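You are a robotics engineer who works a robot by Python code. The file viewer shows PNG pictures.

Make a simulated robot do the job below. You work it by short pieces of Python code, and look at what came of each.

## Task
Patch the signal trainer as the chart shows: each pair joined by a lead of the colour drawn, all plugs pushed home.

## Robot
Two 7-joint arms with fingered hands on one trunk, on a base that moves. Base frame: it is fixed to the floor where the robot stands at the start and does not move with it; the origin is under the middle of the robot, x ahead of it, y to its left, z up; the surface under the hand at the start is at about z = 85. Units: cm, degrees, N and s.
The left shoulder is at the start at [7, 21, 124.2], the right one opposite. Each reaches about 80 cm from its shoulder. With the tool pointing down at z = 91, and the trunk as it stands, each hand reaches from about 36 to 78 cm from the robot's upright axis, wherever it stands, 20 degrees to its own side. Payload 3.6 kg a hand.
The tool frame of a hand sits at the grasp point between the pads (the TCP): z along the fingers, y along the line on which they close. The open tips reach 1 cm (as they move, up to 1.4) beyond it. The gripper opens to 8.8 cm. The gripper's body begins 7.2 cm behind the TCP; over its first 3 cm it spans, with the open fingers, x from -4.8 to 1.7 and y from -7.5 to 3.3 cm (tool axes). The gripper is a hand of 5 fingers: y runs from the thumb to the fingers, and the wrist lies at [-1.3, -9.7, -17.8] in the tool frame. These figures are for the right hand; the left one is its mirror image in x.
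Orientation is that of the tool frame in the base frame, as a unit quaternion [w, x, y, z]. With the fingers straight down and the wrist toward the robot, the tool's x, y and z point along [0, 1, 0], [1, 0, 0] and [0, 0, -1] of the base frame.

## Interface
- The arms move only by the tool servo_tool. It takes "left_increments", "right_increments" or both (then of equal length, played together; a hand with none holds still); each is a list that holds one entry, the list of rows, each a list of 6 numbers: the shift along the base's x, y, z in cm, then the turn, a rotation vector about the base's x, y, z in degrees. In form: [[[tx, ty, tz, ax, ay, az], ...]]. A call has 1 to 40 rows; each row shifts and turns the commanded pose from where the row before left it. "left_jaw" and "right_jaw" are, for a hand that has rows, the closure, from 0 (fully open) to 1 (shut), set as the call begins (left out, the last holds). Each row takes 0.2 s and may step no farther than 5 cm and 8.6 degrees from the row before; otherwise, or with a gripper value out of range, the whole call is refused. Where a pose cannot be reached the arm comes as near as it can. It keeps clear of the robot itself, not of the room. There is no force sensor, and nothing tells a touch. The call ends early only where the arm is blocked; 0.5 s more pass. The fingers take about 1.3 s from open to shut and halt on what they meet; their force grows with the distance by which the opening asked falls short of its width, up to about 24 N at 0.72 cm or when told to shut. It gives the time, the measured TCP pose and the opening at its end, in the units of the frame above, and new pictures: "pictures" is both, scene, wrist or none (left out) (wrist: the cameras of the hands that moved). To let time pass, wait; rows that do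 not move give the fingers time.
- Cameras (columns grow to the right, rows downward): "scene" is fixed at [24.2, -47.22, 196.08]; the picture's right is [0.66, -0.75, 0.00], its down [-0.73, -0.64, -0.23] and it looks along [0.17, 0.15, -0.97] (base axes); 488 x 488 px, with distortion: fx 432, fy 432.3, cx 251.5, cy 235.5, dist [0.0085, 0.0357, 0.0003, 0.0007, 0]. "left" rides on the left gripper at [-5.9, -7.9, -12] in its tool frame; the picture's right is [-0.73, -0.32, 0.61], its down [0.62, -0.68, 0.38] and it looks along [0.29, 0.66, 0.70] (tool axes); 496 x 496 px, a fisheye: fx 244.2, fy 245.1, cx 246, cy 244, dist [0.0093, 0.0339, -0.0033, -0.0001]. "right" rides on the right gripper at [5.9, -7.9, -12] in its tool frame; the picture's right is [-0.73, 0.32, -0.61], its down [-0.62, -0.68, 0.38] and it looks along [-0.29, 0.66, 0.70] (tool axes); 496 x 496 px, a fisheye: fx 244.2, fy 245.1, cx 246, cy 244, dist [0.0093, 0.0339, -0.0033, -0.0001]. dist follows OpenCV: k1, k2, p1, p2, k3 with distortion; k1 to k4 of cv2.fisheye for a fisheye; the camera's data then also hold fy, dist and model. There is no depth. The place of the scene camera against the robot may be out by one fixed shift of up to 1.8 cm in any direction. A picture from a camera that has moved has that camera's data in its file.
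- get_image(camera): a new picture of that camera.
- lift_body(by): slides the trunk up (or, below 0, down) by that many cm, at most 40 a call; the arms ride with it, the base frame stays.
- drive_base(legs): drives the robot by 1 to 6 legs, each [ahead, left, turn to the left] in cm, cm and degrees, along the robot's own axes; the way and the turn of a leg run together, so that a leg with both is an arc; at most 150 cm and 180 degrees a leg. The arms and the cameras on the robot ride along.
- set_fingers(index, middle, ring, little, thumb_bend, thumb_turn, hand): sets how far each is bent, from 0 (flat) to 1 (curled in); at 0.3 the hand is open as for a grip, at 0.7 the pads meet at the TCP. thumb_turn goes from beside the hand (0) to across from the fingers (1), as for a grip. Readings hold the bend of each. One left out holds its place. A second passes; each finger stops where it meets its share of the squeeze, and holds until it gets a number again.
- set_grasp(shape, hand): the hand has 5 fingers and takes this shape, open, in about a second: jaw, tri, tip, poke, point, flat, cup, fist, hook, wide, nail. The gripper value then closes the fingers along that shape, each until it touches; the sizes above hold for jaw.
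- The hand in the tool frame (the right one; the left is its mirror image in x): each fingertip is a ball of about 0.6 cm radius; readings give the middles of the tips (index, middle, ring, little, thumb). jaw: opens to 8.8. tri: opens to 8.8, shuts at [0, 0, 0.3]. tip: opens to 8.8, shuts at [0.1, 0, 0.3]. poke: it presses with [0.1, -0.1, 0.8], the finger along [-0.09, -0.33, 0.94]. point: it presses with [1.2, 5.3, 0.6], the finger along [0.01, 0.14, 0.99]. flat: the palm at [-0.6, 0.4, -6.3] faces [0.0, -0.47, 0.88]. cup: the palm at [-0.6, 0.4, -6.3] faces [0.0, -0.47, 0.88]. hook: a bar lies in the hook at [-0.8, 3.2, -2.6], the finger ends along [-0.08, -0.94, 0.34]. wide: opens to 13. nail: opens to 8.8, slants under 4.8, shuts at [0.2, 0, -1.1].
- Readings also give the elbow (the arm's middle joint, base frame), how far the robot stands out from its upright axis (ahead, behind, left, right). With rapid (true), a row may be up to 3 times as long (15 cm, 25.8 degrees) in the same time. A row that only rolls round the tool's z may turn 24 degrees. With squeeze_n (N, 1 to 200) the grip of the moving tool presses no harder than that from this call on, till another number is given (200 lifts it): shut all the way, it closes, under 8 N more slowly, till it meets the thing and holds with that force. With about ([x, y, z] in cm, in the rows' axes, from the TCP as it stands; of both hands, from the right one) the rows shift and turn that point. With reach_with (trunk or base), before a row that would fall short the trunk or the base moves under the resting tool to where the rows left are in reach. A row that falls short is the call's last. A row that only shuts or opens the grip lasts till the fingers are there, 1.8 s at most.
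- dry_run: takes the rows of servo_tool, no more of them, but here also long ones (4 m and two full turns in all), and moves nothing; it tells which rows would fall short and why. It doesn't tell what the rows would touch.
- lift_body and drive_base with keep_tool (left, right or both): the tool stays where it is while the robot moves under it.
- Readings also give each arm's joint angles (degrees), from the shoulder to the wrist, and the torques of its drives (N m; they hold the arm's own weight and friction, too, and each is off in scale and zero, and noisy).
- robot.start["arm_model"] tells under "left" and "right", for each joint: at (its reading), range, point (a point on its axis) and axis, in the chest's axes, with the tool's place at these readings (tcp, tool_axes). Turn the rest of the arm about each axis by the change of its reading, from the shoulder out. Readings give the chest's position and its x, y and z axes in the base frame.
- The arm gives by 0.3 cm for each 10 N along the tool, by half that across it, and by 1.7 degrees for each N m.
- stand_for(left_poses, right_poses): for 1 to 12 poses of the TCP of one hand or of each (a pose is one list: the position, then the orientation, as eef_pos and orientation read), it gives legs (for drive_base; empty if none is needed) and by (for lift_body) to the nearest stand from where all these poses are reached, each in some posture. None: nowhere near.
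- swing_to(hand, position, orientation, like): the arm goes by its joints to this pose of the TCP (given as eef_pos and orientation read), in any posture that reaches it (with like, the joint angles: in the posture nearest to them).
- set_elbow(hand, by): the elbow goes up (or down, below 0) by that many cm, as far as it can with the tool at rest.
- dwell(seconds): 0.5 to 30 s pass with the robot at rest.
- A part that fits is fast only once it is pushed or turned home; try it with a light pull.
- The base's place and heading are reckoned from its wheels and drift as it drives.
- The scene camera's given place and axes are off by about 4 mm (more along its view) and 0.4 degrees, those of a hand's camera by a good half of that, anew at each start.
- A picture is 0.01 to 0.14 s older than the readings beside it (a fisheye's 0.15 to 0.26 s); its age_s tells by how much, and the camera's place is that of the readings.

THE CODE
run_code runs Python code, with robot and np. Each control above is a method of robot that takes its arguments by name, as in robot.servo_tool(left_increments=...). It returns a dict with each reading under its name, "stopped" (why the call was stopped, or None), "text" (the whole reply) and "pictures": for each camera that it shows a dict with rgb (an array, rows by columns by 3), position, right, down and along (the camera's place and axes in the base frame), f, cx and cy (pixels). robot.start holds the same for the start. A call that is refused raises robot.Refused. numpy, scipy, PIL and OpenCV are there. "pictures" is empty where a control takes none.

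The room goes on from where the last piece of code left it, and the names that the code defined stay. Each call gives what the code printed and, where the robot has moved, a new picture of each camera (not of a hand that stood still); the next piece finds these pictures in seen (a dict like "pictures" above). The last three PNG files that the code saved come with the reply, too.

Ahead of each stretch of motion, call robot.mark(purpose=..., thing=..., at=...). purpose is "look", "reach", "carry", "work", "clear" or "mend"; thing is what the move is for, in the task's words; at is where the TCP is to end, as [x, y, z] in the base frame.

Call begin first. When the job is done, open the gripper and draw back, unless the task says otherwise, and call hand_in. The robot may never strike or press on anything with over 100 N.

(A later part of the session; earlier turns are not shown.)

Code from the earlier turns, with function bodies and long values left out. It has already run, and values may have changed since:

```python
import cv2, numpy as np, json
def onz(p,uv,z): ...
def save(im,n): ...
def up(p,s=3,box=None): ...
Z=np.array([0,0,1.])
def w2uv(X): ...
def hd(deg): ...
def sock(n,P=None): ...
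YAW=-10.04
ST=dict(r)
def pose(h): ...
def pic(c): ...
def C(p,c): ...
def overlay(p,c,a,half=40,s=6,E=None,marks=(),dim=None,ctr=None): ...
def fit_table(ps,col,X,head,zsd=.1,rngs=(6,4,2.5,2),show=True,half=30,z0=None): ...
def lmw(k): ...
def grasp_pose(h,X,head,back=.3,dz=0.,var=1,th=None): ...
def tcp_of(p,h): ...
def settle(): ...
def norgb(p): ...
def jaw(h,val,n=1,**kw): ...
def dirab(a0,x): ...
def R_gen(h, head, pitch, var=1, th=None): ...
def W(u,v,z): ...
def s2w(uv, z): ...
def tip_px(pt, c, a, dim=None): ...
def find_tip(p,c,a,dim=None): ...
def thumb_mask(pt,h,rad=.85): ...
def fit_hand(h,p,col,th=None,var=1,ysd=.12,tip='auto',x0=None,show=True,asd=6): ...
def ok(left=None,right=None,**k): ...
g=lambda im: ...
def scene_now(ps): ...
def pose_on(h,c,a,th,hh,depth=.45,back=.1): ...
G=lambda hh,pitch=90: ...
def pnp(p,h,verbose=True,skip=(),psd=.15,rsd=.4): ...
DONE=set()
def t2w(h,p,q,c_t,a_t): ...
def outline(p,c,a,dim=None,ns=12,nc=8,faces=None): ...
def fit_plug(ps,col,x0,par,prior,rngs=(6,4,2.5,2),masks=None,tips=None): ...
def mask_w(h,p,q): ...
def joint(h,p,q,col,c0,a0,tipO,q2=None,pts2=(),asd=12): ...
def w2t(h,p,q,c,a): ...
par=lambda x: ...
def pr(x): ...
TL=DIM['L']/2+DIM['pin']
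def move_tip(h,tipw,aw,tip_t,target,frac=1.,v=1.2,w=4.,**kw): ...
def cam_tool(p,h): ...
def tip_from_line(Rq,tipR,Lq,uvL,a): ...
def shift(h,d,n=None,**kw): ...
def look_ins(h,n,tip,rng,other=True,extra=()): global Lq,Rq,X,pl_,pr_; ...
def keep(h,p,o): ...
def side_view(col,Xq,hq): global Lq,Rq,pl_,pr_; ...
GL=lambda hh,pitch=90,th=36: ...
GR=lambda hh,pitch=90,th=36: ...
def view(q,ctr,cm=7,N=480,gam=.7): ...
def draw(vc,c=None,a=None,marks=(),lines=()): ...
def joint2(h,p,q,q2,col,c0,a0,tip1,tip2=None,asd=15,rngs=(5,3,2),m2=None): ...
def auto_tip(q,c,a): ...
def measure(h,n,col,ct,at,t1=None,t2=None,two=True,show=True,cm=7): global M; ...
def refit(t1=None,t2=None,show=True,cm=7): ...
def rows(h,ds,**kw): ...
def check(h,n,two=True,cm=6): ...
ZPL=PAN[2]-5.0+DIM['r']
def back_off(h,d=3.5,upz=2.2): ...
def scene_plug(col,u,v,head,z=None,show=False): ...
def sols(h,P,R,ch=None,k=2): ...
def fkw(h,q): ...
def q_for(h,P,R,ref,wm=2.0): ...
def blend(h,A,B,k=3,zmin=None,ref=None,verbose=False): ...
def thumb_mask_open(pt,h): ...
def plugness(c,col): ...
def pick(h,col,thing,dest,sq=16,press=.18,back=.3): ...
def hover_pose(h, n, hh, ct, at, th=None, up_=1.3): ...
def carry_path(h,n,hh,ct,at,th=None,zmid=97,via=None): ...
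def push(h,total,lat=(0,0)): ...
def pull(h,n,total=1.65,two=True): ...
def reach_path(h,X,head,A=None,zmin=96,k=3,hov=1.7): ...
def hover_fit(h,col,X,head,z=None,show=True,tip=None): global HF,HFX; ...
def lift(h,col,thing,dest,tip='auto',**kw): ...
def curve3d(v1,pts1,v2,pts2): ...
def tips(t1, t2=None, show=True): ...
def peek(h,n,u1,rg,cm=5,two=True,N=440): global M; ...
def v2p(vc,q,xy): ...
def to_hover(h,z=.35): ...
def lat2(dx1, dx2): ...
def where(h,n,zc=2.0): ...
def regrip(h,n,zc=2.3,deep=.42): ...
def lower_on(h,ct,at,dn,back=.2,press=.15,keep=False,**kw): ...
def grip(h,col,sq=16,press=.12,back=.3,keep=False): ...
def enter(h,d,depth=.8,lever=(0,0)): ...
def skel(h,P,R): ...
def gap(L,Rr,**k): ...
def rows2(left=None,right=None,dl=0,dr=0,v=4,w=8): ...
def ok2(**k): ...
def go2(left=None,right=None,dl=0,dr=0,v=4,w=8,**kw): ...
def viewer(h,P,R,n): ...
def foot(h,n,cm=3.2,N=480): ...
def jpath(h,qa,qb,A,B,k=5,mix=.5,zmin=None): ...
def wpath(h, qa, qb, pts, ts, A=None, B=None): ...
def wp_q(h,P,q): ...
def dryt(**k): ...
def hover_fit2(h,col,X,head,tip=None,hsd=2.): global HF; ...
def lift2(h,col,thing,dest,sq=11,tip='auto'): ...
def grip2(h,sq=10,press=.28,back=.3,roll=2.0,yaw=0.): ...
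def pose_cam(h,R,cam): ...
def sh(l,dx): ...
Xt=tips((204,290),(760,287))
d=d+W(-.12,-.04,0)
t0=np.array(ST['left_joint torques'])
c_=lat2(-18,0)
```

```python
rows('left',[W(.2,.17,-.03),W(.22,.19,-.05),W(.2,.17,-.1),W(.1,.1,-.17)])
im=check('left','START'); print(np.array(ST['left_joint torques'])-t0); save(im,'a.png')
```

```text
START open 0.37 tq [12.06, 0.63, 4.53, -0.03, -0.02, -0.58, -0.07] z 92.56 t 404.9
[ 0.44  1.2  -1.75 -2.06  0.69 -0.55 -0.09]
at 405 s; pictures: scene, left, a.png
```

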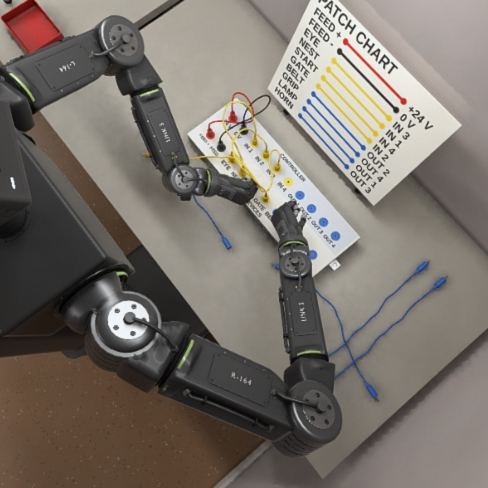

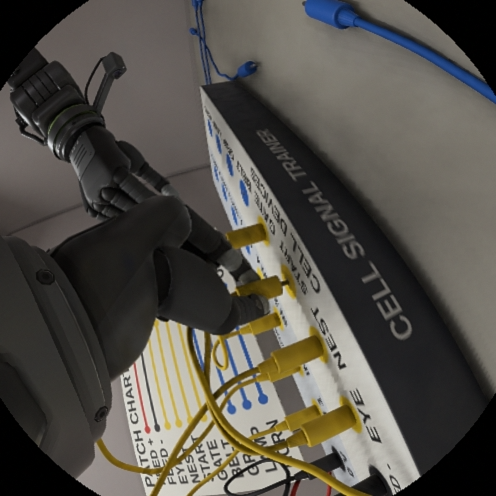

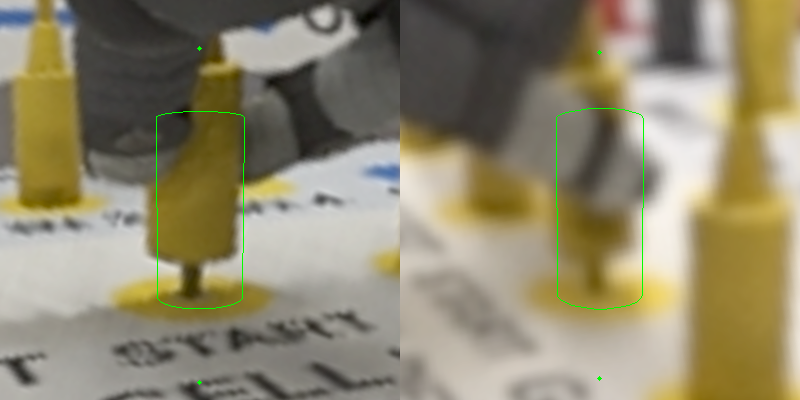

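```python
push('left',1.85,lat=(.08,.04))
im=check('left','START'); print(np.array(ST['left_joint torques'])-t0); save(np.vstack([im,foot('left','START',N=400)]),'a.png')
```

```text
no sockets
START open 0.33 tq [5.07, 2.11, -1.27, -1.48, 2.39, 0.81, 0.23] z 91.32 t 406.1
[-6.55  2.68 -7.55 -3.51  3.1   0.84  0.21]
no sockets
at 406 s; pictures: scene, left, a.png
```

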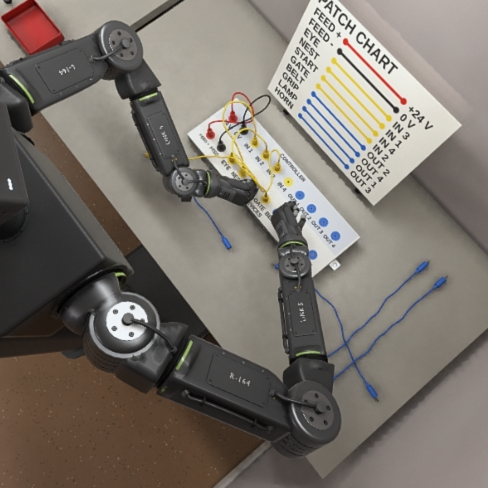

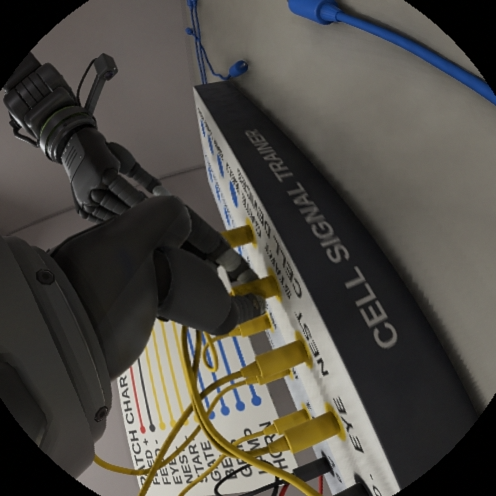

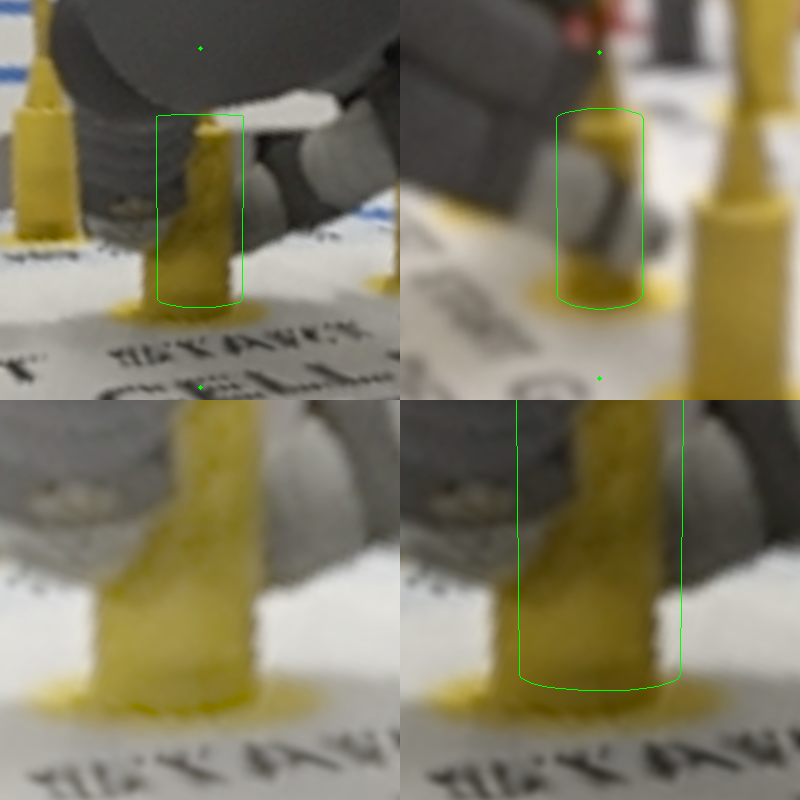

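```python
im=pull('left','START',1.6); print(np.array(ST['left_joint torques'])-t0); save(np.vstack([im,foot('left','START',N=400)]),'a.png')
Sc=scene_now(pic('scene')); save(up(Sc,6,(120,110,290,260)),'b.png')
```

```text
START open 0.32 tq [15.01, 0.01, 7.67, 1.65, -1.5, -1.24, -0.25] z 92.04 t 407.2
[ 3.39  0.58  1.39 -0.38 -0.79 -1.21 -0.27]
at 407 s; pictures: scene, left, a.png, b.png
```

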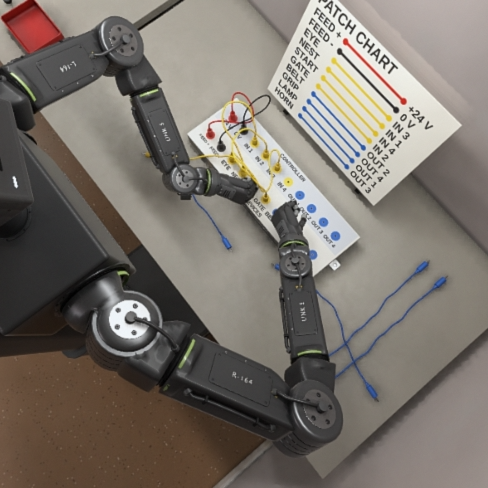

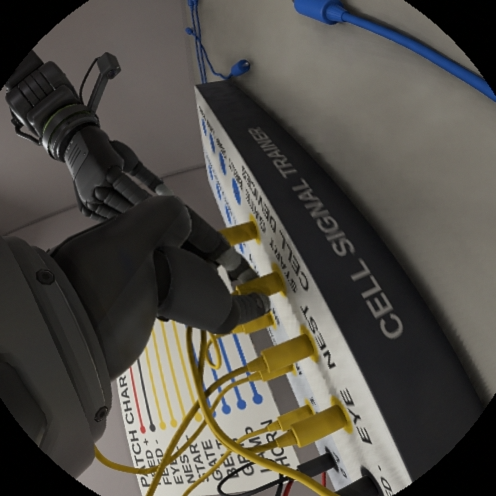

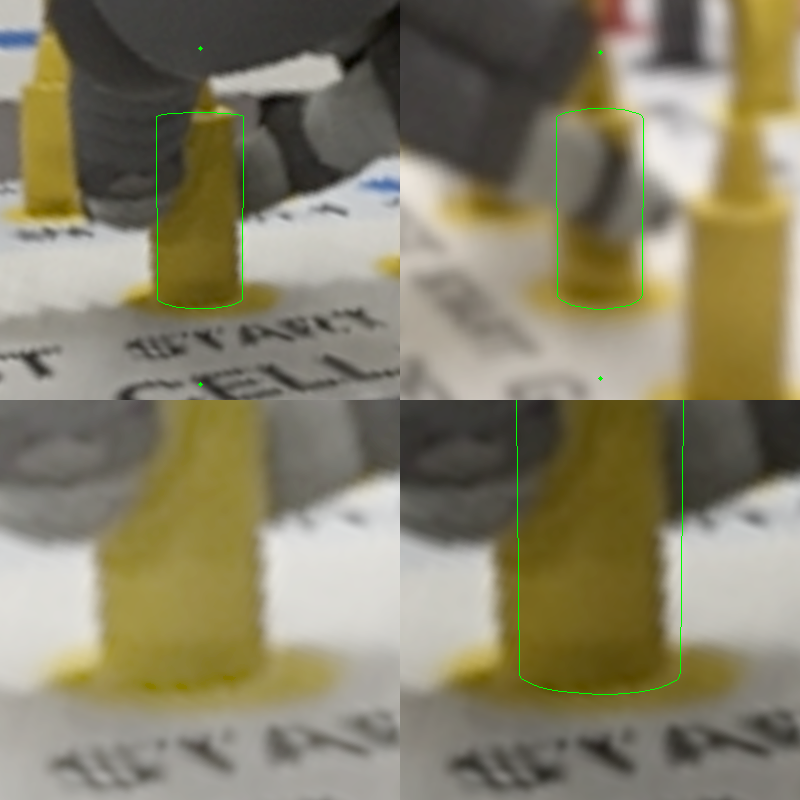

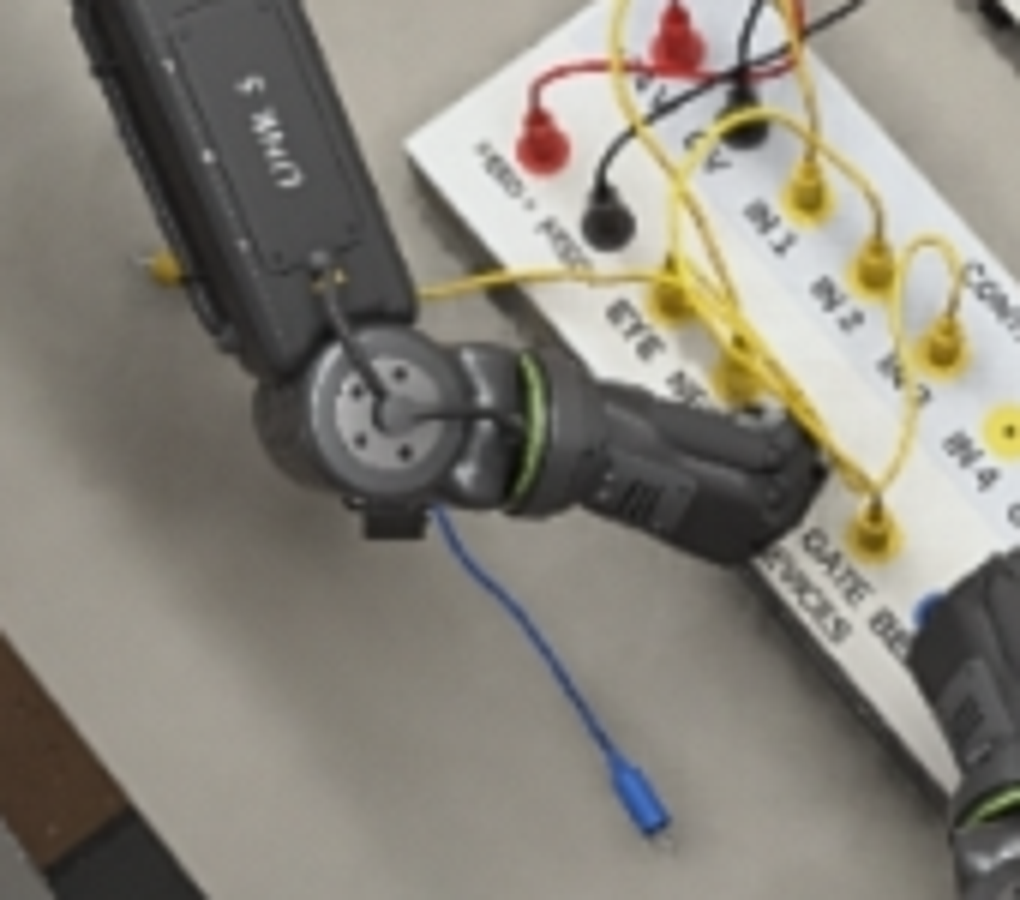

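```python
DONE.add('START')
tp=w2uv(s2w((120+130/6-.5,110+260/6-.5),ZPL)); fr=w2uv(s2w((120+165/6-.5,110+268/6-.5),ZPL)); cb=w2uv(s2w((120+420/6-.5,110+293/6-.5),89)); print(tp,fr,cb)
head=130+YAW; X=W(tp[0],tp[1],ZPL)-TL*hd(head); print(w2uv(X),sols('right',*grasp_pose('right',X,head)))
Lp=[back_off('left',5,1.8),(W(47,-12,98),GL(5,85,38)),(W(48,5,103.5),GL(0,78,38)),(W(55,24,104),GL(-10,70,38))]
pth,Pg=reach_path('right',X,head,zmin=97,hov=3.5)
for P,R in pth: print(w2uv(P),w2uv(R[:,2]))
for i,(u,v,z) in enumerate([(51,-22,98),(45,-10,98),(42,2,96.5)]): pth[i]=(W(u,v,z),pth[i][1])
ok2(left=Lp,right=pth,dr=7)
```

```text
[38.82 14.   85.76] [39.83 12.68 85.76] [47.7   3.06 89.  ]
[40.6  11.87 85.76] [[34, 8, -87, 86, 32, -30, 55, 31], [21, 6, -71, 86, -145, 38, -145, 19]]
right [  62.   67. -102.  112.  -46.   -2.   44.] [  55.   11. -104.   99.   26.  -30.   86.]
[ 56.21 -17.64  97.  ] [ 0.57  0.2  -0.8 ]
[52.53 -8.13 97.  ] [ 0.27  0.32 -0.91]
[47.61  1.25 97.  ] [-0.07  0.42 -0.91]
[41.51 10.19 91.97] [-0.4   0.47 -0.79]
[40.9  11.51 89.47] [-0.4   0.47 -0.79]
rows 24 gap [11, 11, 12, 13, 16, 19, 22, 25, 28, 30, 32, 34, 35, 36, 36, 35, 32, 29, 27, 25, 23, 22, 21, 21, 21]
left hand would fall short: row 8 (row 8: joint 4 at its end (1 is at the shoulder); short by 3.7 cm and 1.0 degrees; another posture of the arm reaches the last pose; with reach_with the robot looks for a place from which the rows are in reach)
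at 407 s; pictures: scene
```

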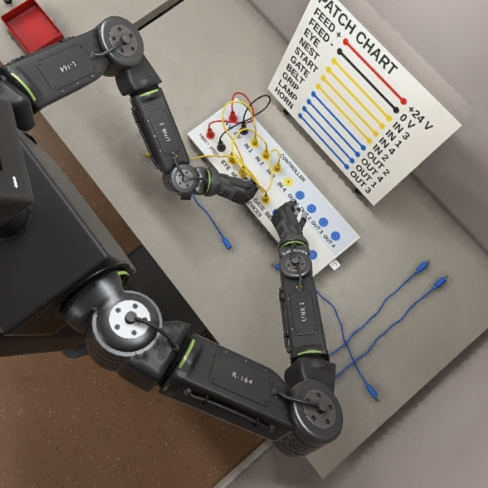

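```python
Lp=[back_off('left',5,1.8),(W(48,-11,97.5),GL(2,85,38)),(W(50,4,101),GL(-8,76,38)),(W(55,24,104),GL(-10,70,38))]
r_=dryt(left=Lp,right=pth,dr=6); print(r_); ok2(left=Lp,right=pth,dr=6)
assert r_.startswith('OK')
robot.mark(purpose='clear',thing='yellow plug in START',at=[float(x) for x in Lp[-1][0]])
jaw('left',.71)
robot.mark(purpose='reach',thing='free plug of the yellow lead',at=[float(x) for x in Pg])
go2(left=Lp,right=pth,dr=6)
p=pic('right'); q=C(p,'right'); save(g(overlay(q,X,hd(head),50,6)),'a.png')
```

```text
OK 23
rows 23 gap [11, 11, 12, 14, 17, 20, 23, 26, 29, 31, 33, 35, 36, 36, 35, 32, 29, 27, 25, 23, 22, 21, 21, 21]
every row is in reach
left open 2.62 tips [0.02, 1.98, 0.28] [0.09, -1.93, 0.38] bend [0.58, 0.93, 0.95, 0.97, 0.59, 1.0] None
left rows 23 err [-0.   -0.22 -0.17] 0.3 open 2.63 q [105.8, 86.0, -128.8, 107.9, 133.5, -40.5, -119.6]
right rows 23 err [ 0.12 -0.02 -0.07] 0.45 open 2.36 q [44.6, 9.4, -96.4, 92.3, 28.8, -30.8, 71.9]
at 415 s; pictures: scene, right, left, a.png
```

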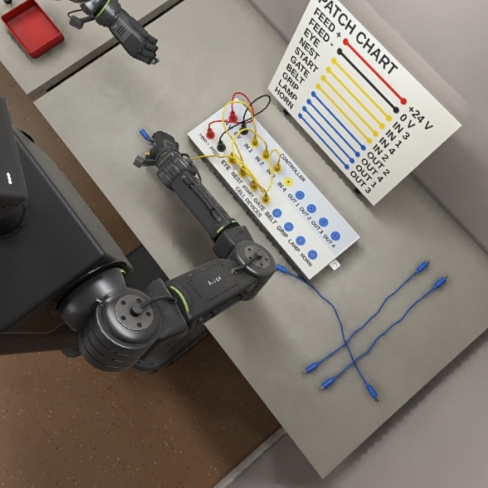

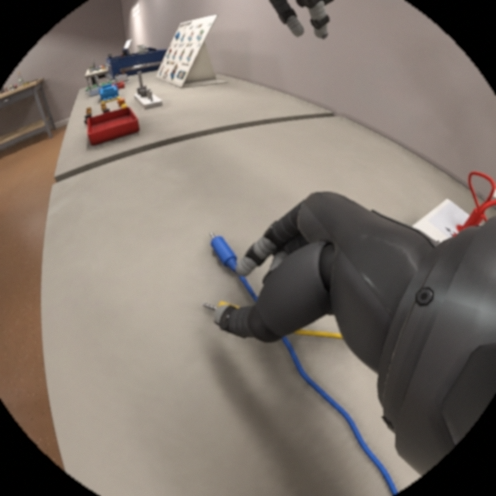

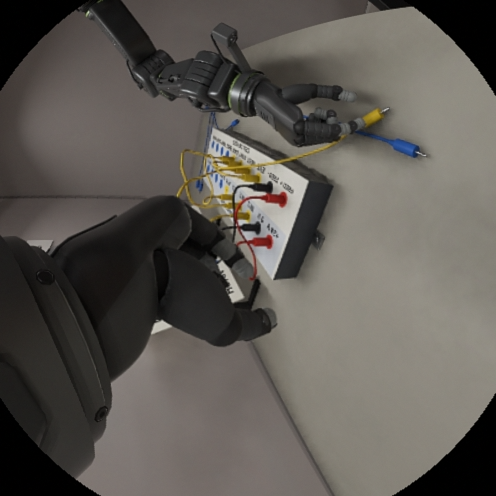

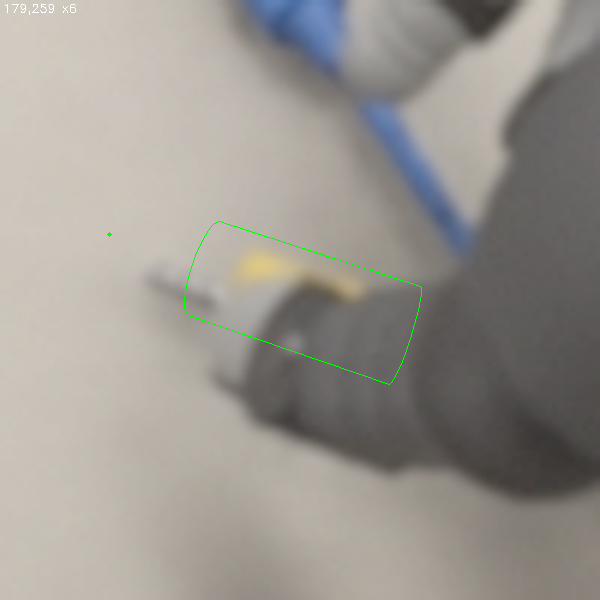

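```python
pl=pic('left'); ql=C(pl,'left')
Tt=onz(q,(203.2,304),ZPL); print('tip',w2uv(Tt))
Xl,hl=fit_table([ql],'yellow',onz(ql,(371,118),ZPL),head,zsd=.02,rngs=(4,3,2,2),half=20)
X=Tt-TL*hd(hl); head=hl; print('centre',w2uv(X))
for uv in ((238,275),(246,285),(256,299),(286,341)): print('blue',w2uv(onz(q,uv,85.35)))
Pg,Rg=grasp_pose('right',X,head); print([w2uv(Pg+Rg@np.array([0,y,.3])) for y in (1.85,-1.85)])
```

```text
tip [39.03 13.22 85.76]
plug uvz [40.69 11.84 85.76] head(table) 130.3 n 33 rms 0.3 sd [0.02 0.03 0.02 1.19]
centre [40.82 11.1  85.76]
blue [42.94 14.59 85.35]
blue [43.01 13.35 85.35]
blue [43.01 11.78 85.35]
blue [42.99  7.55 85.35]
[array([42.42, 12.09, 85.74]), array([39.59,  9.69, 85.74])]
at 415 s; pictures: a.png
```

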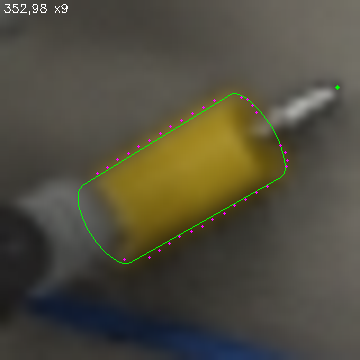

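```python
go2(right=[(Pg+1.5*Z,Rg)],v=1.2,right_jaw=.75)
hover_fit('right','yellow',X,head)
```

```text
right rows 2 err [-0.09  0.02  0.1 ] 0.4 open 2.22 q [43.3, 10.1, -97.1, 90.0, 28.6, -27.9, 70.6]
plug [40.86 11.43 85.6 ] head 137.1 tool [-0.72  0.2   1.98] n 22 rms 0.59 tip [192.58 287.01]
at 416 s; pictures: scene, right, a.png
```

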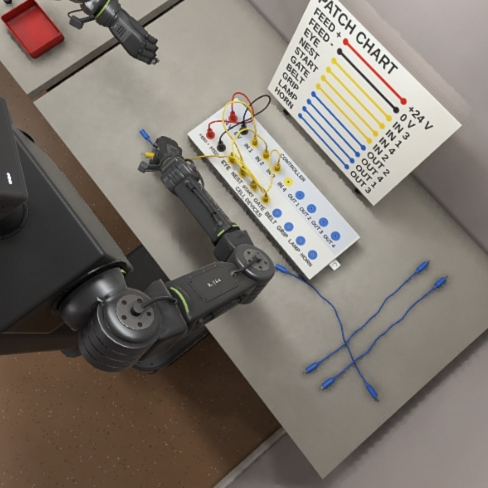

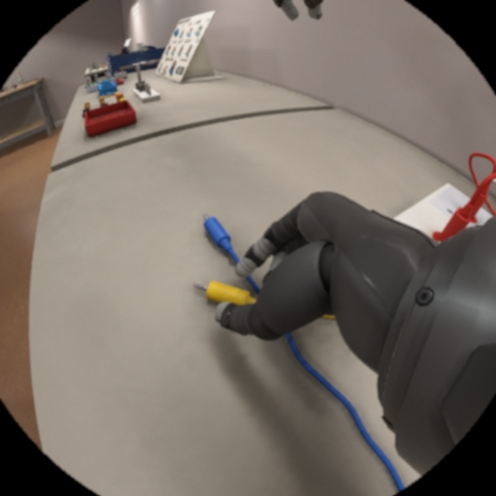

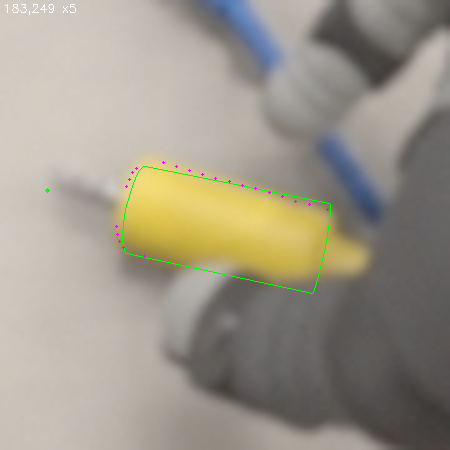

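```python
hover_fit('right','yellow',X,head,tip=(193.0,284.0),show=False); h1=HFX
im=grip2('right',press=.24,back=.2,roll=2.0); save(np.hstack([im,cv2.resize(h1,(360,360))]),'a.png')
```

```text
plug [40.81 11.4  85.72] head 132.2 tool [-0.64  0.14  1.89] n 22 rms 0.3 tip [193. 284.]
right rows 5 err [-0.03 -0.06  0.28] 0.37 open 2.26 q [40.1, 9.4, -96.3, 86.6, 24.9, -24.6, 69.9]
dtq [-2.33  0.55 -3.75 -2.39  0.04 -1.09 -0.24] z 85.94 y dip 0.028839012603046676
right open 0.4 tips [0.11, 0.72, 0.37] [0.24, -1.22, 0.33] bend [0.66, 0.95, 0.96, 0.97, 0.66, 1.0] None
open 0.4 dtq [-3.    2.45 -3.56 -2.71 -0.04 -1.25 -0.23]
at 419 s; pictures: scene, right, a.png
```

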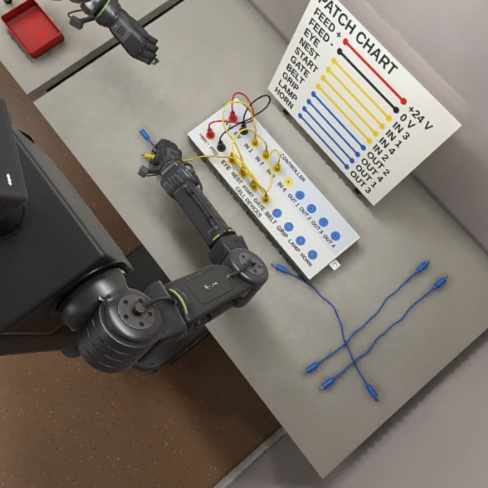

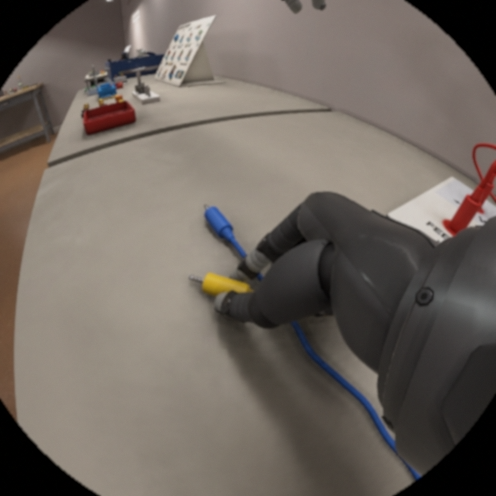

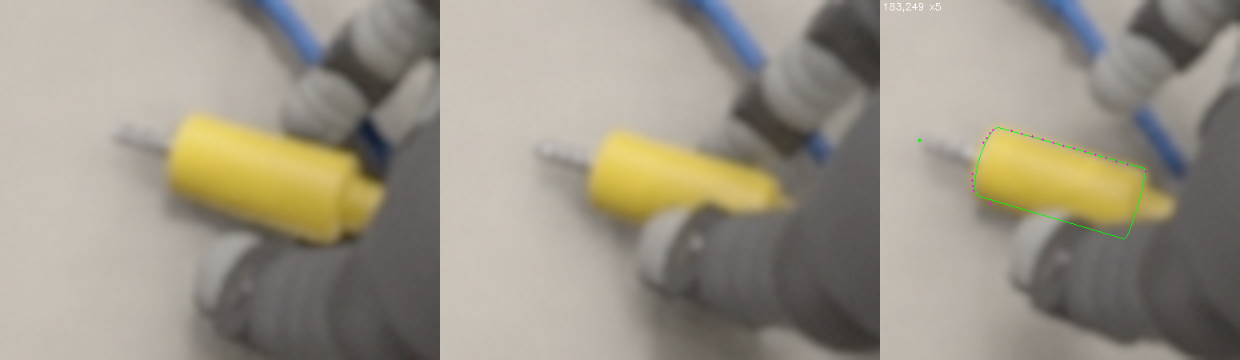

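```python
ct,at=lift2('right','yellow','free plug of the yellow lead to IN4','IN4',sq=12)
pl=pic('left'); ql=C(pl,'left'); P,R=pose('right'); save(g(view(ql,P+W(0,.6,0),8,600)['rgb']),'b.png'); print(ST['right_bend'])
```

```text
open 0.41 [0.11, 0.72, 0.37] [0.1, -1.28, 0.32]
in hand c [ 0.11 -0.31  0.77] a [ 0.7  -0.12  0.7 ] dang [ 7.2  -7.21] n 23 rms 0.29 | ahead 0.47, outward 0.27, y -0.26 sd [0.04 0.07 0.12 0.91 0.7 ] tip [187.83 284.31]
[0.65, 1.0, 1.0, 1.0, 0.65, 1.0]
at 420 s; pictures: scene, right, a.png, b.png
```

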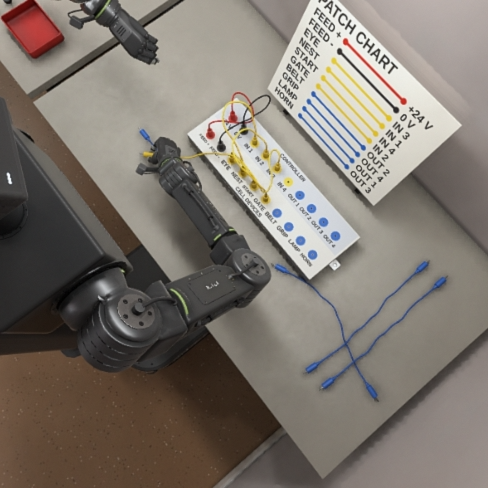

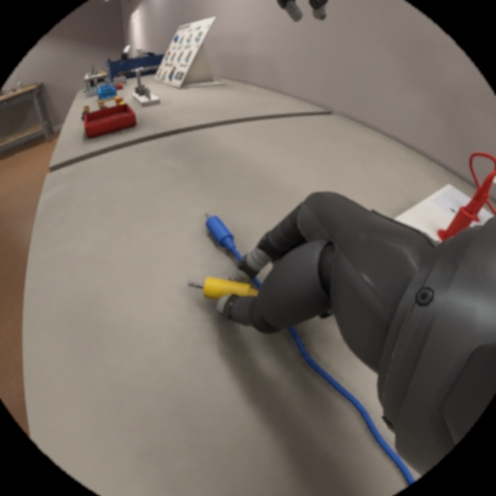

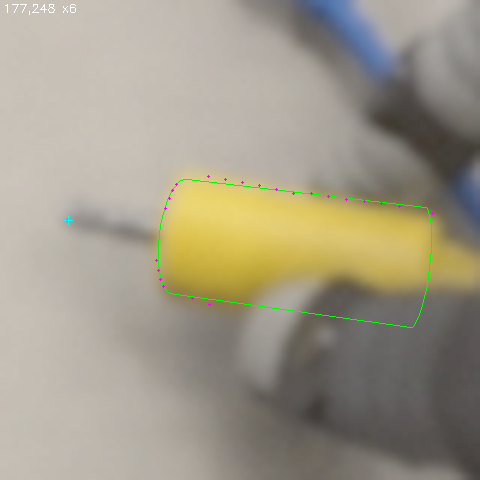

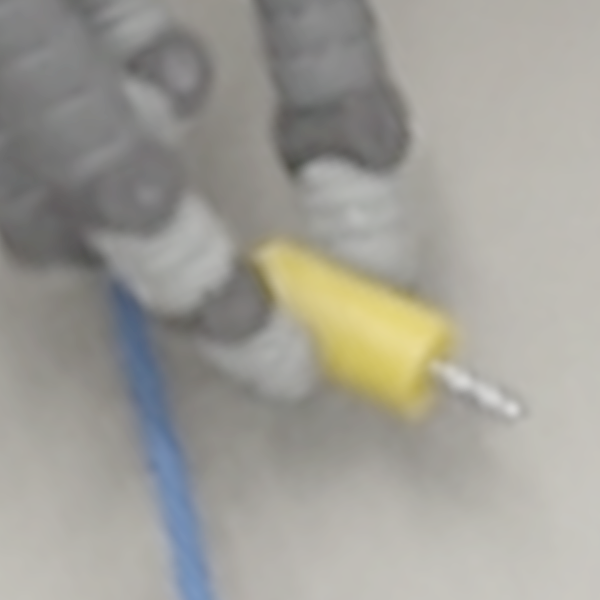

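```python
B=hover_pose('right','IN4',54,ct,at,40,1.2)
Rp=[(W(41.5,9,91),GR(-45,8,38)),(W(44,0,95.5),GR(-30,35,38)),(W(47,-12,97.5),GR(-5,62,39)),(W(51,-22.5,98.5),GR(22,82,40)),(W(58.5,-24.5,98),GR(45,90,40))]
for P,R in Rp+[B]: print(sols('right',P,R))
Lv=pose_cam('left',GL(55,35,38),W(36,-10.5,105)); viewer('left',*Lv,'IN4'); print(w2uv(Lv[0]))
q0=np.array(ST['left_joint angles']); qb=q_for('left',*Lv,np.array([55,38,-100,123,15,-58,70]),wm=.3); print(q0,np.round(qb))
Lp=[wp_q('left',W(49,14,102),q0+(qb-q0)*.35),wp_q('left',W(44.5,2,98.5),q0+(qb-q0)*.7),Lv]
for P,R in Lp: print(w2uv(P),w2uv(R[:,2]),w2uv(R[:,1]))
ok2(left=Lp,right=Rp,dl=10,v=3.2,w=6.5)
```

```text
[[44, 13, -92, 99, 33, -41, 59, 36], [36, 13, -83, 99, -146, 45, -131, 18]]
[[81, 16, -119, 118, 29, -46, 71, 26], [64, 21, -103, 118, -148, 55, -128, 16]]
[[89, 37, -130, 132, 11, -40, 43, 12], [20, 39, -55, 132, -148, 64, 156, 12]]
[[83, 67, -123, 124, 95, -7, -91, 20], [83, 67, -123, 124, -85, 7, 89, 20]]
[[38, 56, -59, 93, 123, -56, -146, 25], [64, 59, -95, 93, -35, 45, 20, 36]]
[[51, 40, -73, 73, 128, -61, -157, 15], [74, 39, -112, 73, -18, 51, 6, 30]]
left px [184. 186.] dist 32 az -16 el 27 cam [ 36.  -10.5 105. ] [[77, 22, -124, 123, 15, -61, 96, 20], [69, 27, -115, 123, -165, 63, -94, -1]]
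[ 45.49 -10.61  92.53]
[ 105.8   85.9 -128.8  107.9  133.4  -40.5 -119.4] [  55.   31. -101.  123.   15.  -67.   72.]
[ 49.  14. 102.] [ 0.18  0.22 -0.96] [-0.15 -0.96 -0.25]
[44.5  2.  98.5] [ 0.09  0.31 -0.95] [ 0.22 -0.93 -0.29]
[ 45.49 -10.61  92.53] [-0.03 -0.04 -1.  ] [ 0.82 -0.57 -0.  ]
rows 29 gap [23, 22, 21, 21, 21, 22, 23, 24, 25, 27, 28, 29, 29, 29, 28, 28, 27, 26, 26, 24, 23, 23, 22, 21, 20, 19, 18, 18, 17, 17]
every row is in reach
at 420 s; pictures: scene
```

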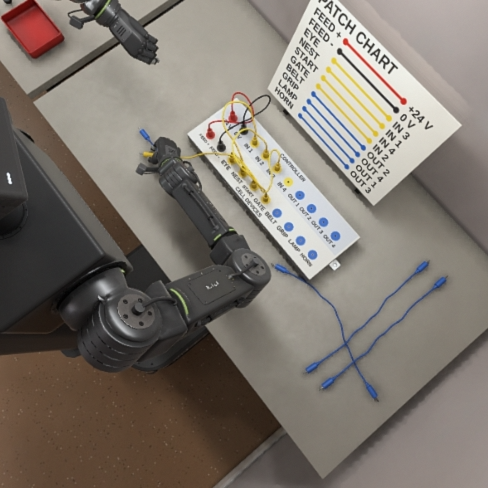

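```python
print(dryt(left=Lp[:2],right=Rp,dl=11,v=3.2,w=6.5))
go2(left=Lp[:2],right=Rp,dl=11,v=3.2,w=6.5)
p=pic('right'); ct,at,xt,im=fit_hand('right',p,'yellow',show=False); save(g(im),'a.png')
Sc=scene_now(pic('scene')); save(up(Sc,6,(180,110,330,260)),'b.png')
```

```text
OK 23
left rows 23 err [ 0.   -0.16 -0.03] 0.17 open 2.63 q [86.1, 47.6, -117.5, 135.2, 49.9, -54.1, 18.3]
right rows 23 err [ 0.03 -0.14 -0.17] 0.27 open 0.31 q [86.1, 54.4, -125.5, 94.1, -10.0, 38.8, 2.7]
in hand c [ 0.03 -0.18  0.97] a [ 0.83 -0.08  0.56] dang [-3.88 -4.38] n 21 rms 0.48 | ahead 0.43, outward 0.56, y -0.15 sd [0.05 0.1  0.16 1.14 0.82] tip [187.53 278.03]
at 425 s; pictures: scene, right, left, a.png, b.png
```

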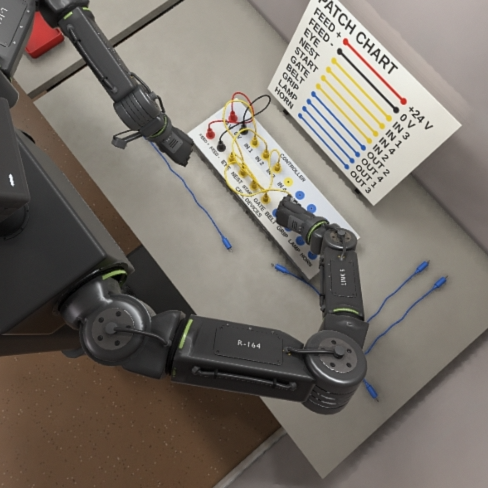

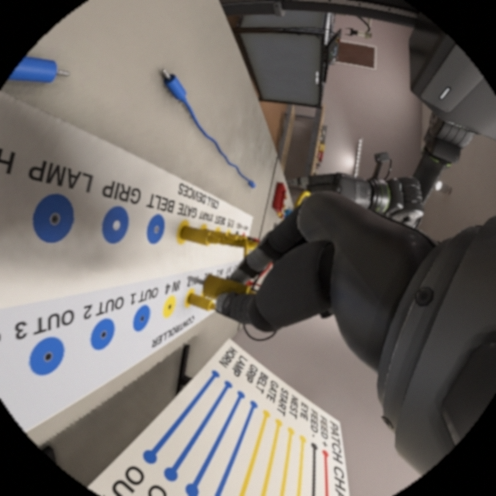

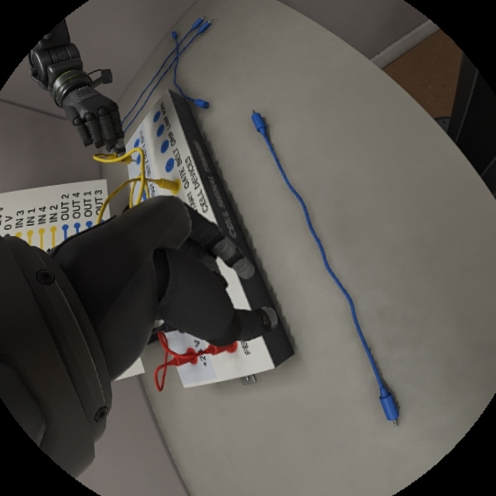

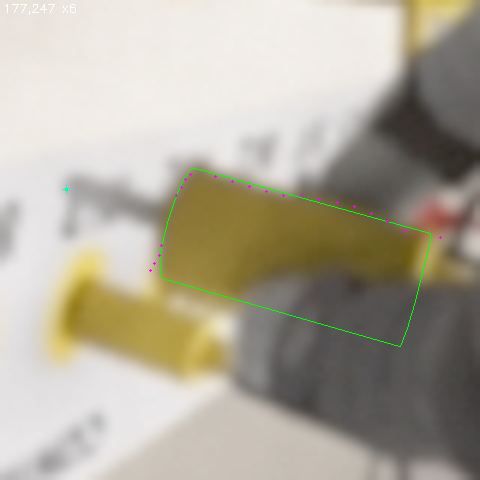

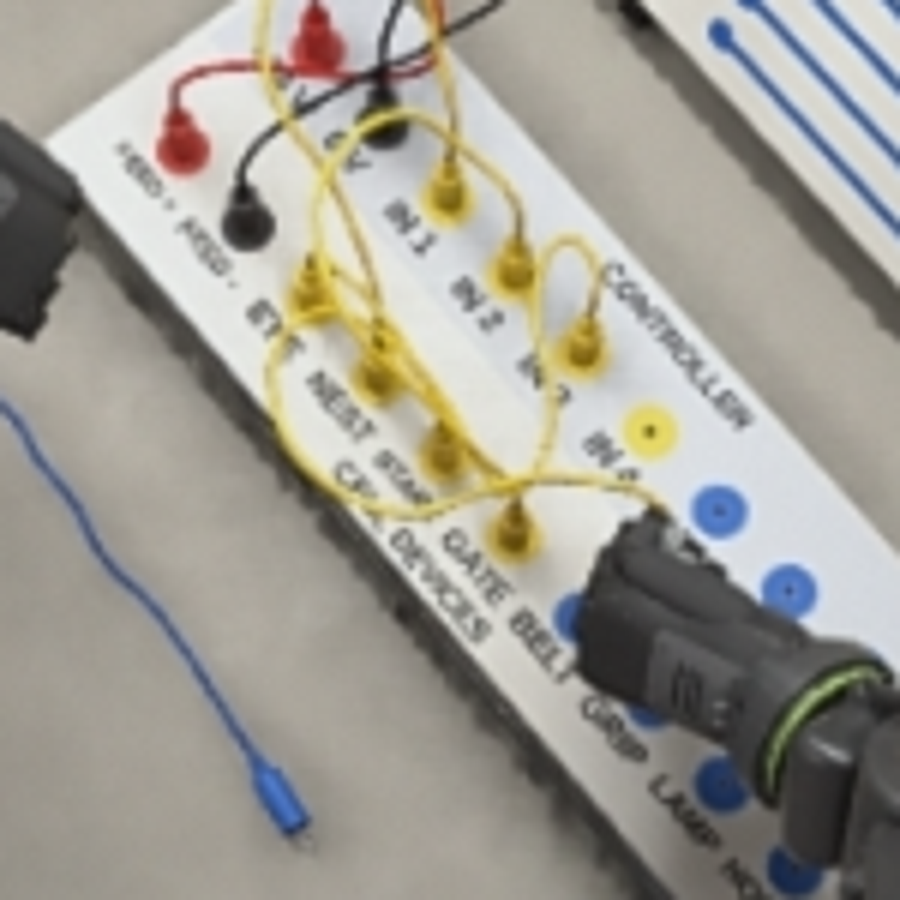

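```python
Lv=pose_cam('left',GL(57,33,38),W(34.5,-10,105))
B=hover_pose('right','IN4',54,np.array([.15,-.2,.75]),at,38,1.1)
Rp=[(W(62,-20.8,96.3),GR(52,90,39)),B]
print(dryt(left=[Lv],right=Rp,v=2.6,w=7)); go2(left=[Lv],right=Rp,v=2.6,w=7)
ct,at=measure('right','IN4','yellow',np.array([.15,-.2,.75]),at)
```

```text
OK 9
left rows 9 err [ 0.17  0.1  -0.03] 0.47 open 2.63 q [53.1, 33.3, -101.9, 126.0, 11.8, -67.2, 75.5]
right rows 9 err [0.01 0.13 0.02] 0.24 open 0.18 q [77.3, 36.7, -119.2, 71.9, -7.8, 50.0, -1.7]
IN4 tip-socket [-0.45 -0.    1.15] axis [ 0.02 -0.12 -0.99] tilt 7 | tool [ 0.22 -0.41  0.5 ] [ 0.83 -0.09  0.54] n 30 rms 0.44 socks 5 9 open 0.18 tq [13.53, 0.23, 5.05, -0.83, 0.54, 0.34, 0.0] t 428.3
at 428 s; pictures: scene, right, left, a.png
```

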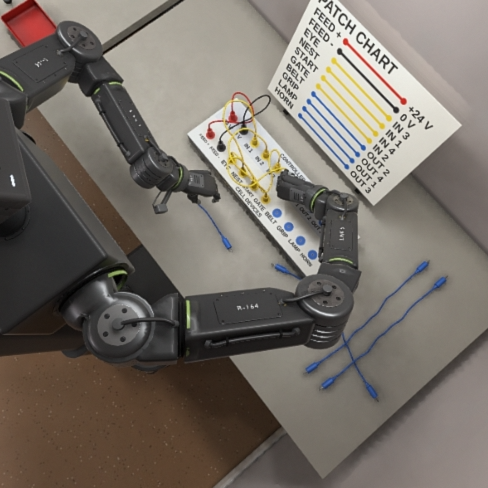

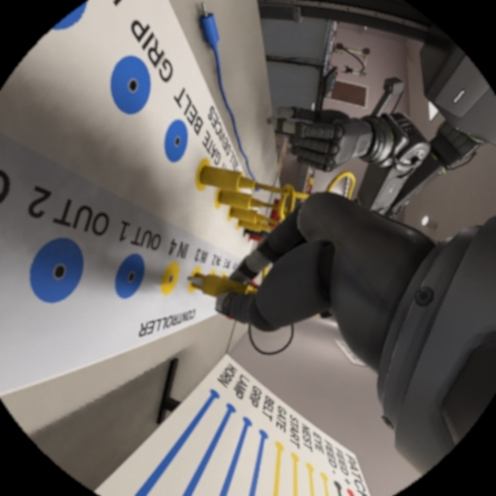

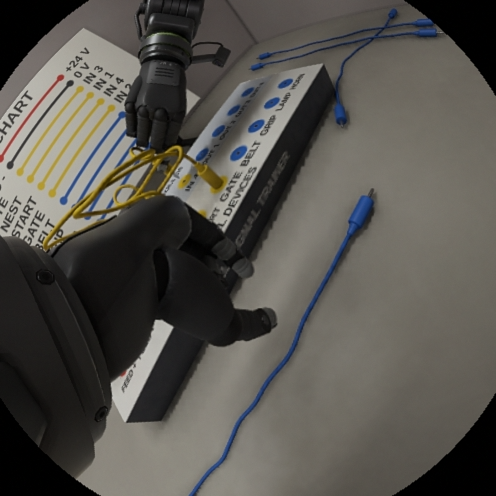

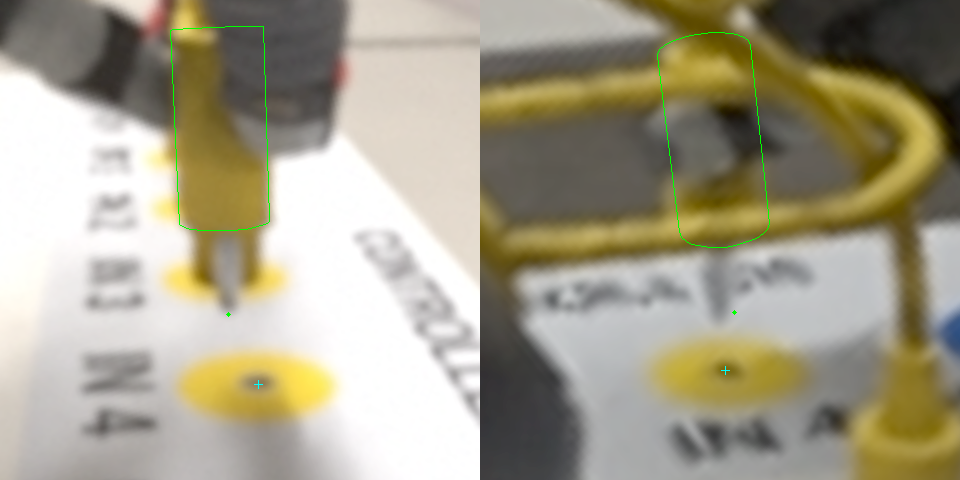

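```python
tips((228,314),(718,322))
robot.mark(purpose='work',thing='yellow plug into IN4',at=[float(x) for x in sock('IN4')+[0,0,1.5]])
to_hover('right',.2); peek('right','IN4',M['t1'],M['rg'])
```

```text
tip-socket [-0.42  0.24  1.06] range 16.69 [186.55 277.18]
IN4 tip-socket [-0.06  0.11  0.41] socks 5 9 open 0.18 tq [13.68, 0.24, 4.88, -0.95, 0.51, 0.3, -0.02] t 429.2
at 429 s; pictures: scene, right, a.png
```

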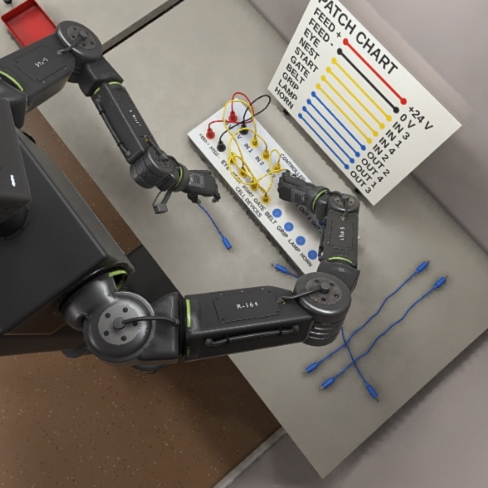

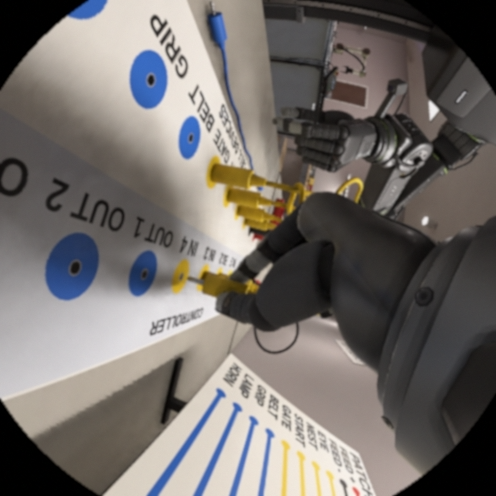

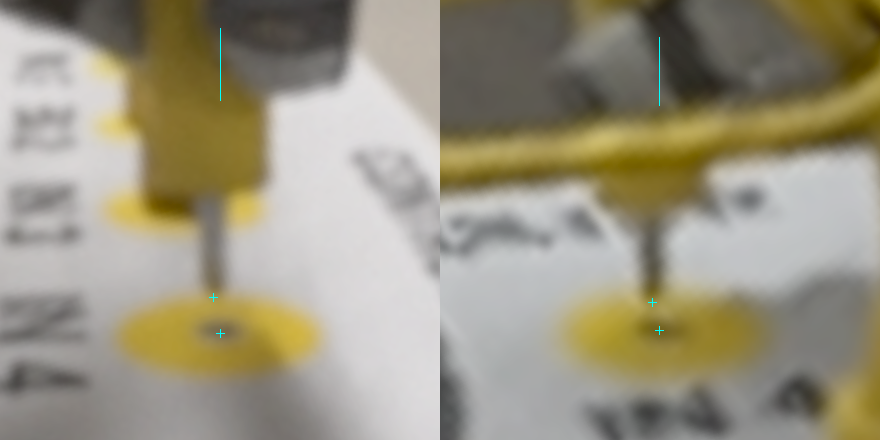

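```python
t0=np.array(ST['right_joint torques'])
enter('right',np.r_[lat2(-6,-8),-.41],depth=.85,lever=(.05,-.03))
im=check('right','IN4'); print(np.array(ST['right_joint torques'])-t0); save(im,'a.png')
```

```text
corr uv [ 0.06 -0.11]
IN4 open 0.34 tq [12.53, 1.99, 2.85, -1.68, -0.12, -0.41, 0.05] z 92.74 t 430.7
[-1.15  1.75 -2.03 -0.73 -0.63 -0.71  0.07]
at 431 s; pictures: scene, right, a.png
```

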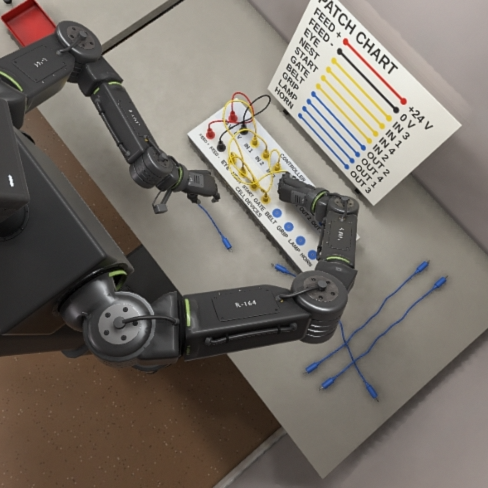

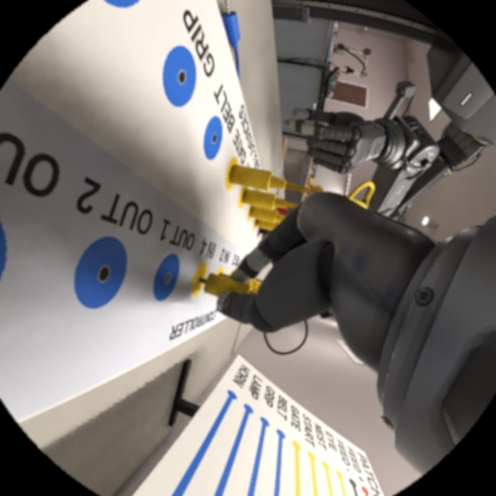

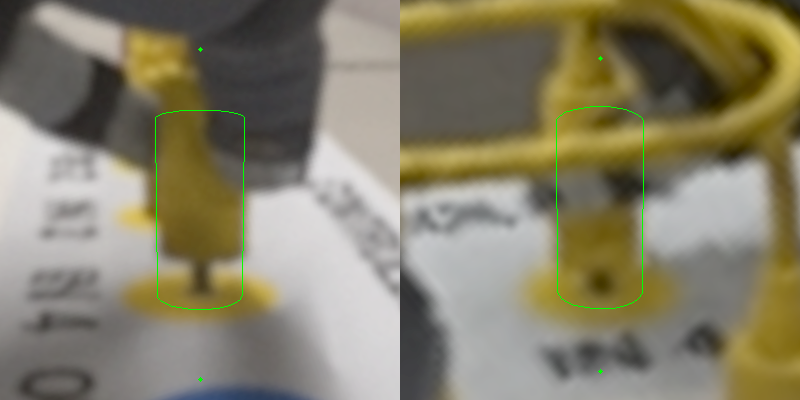

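```python
push('right',1.9,lat=(.03,-.1))
im=check('right','IN4'); print(np.array(ST['right_joint torques'])-t0); save(np.vstack([im,foot('right','IN4',N=400)]),'a.png')
```

```text
IN4 open 0.15 tq [3.49, 0.39, -2.57, -1.52, -1.76, -1.74, 0.24] z 91.54 t 432.2
[-10.19   0.15  -7.45  -0.57  -2.27  -2.04   0.26]
at 432 s; pictures: scene, right, a.png
```

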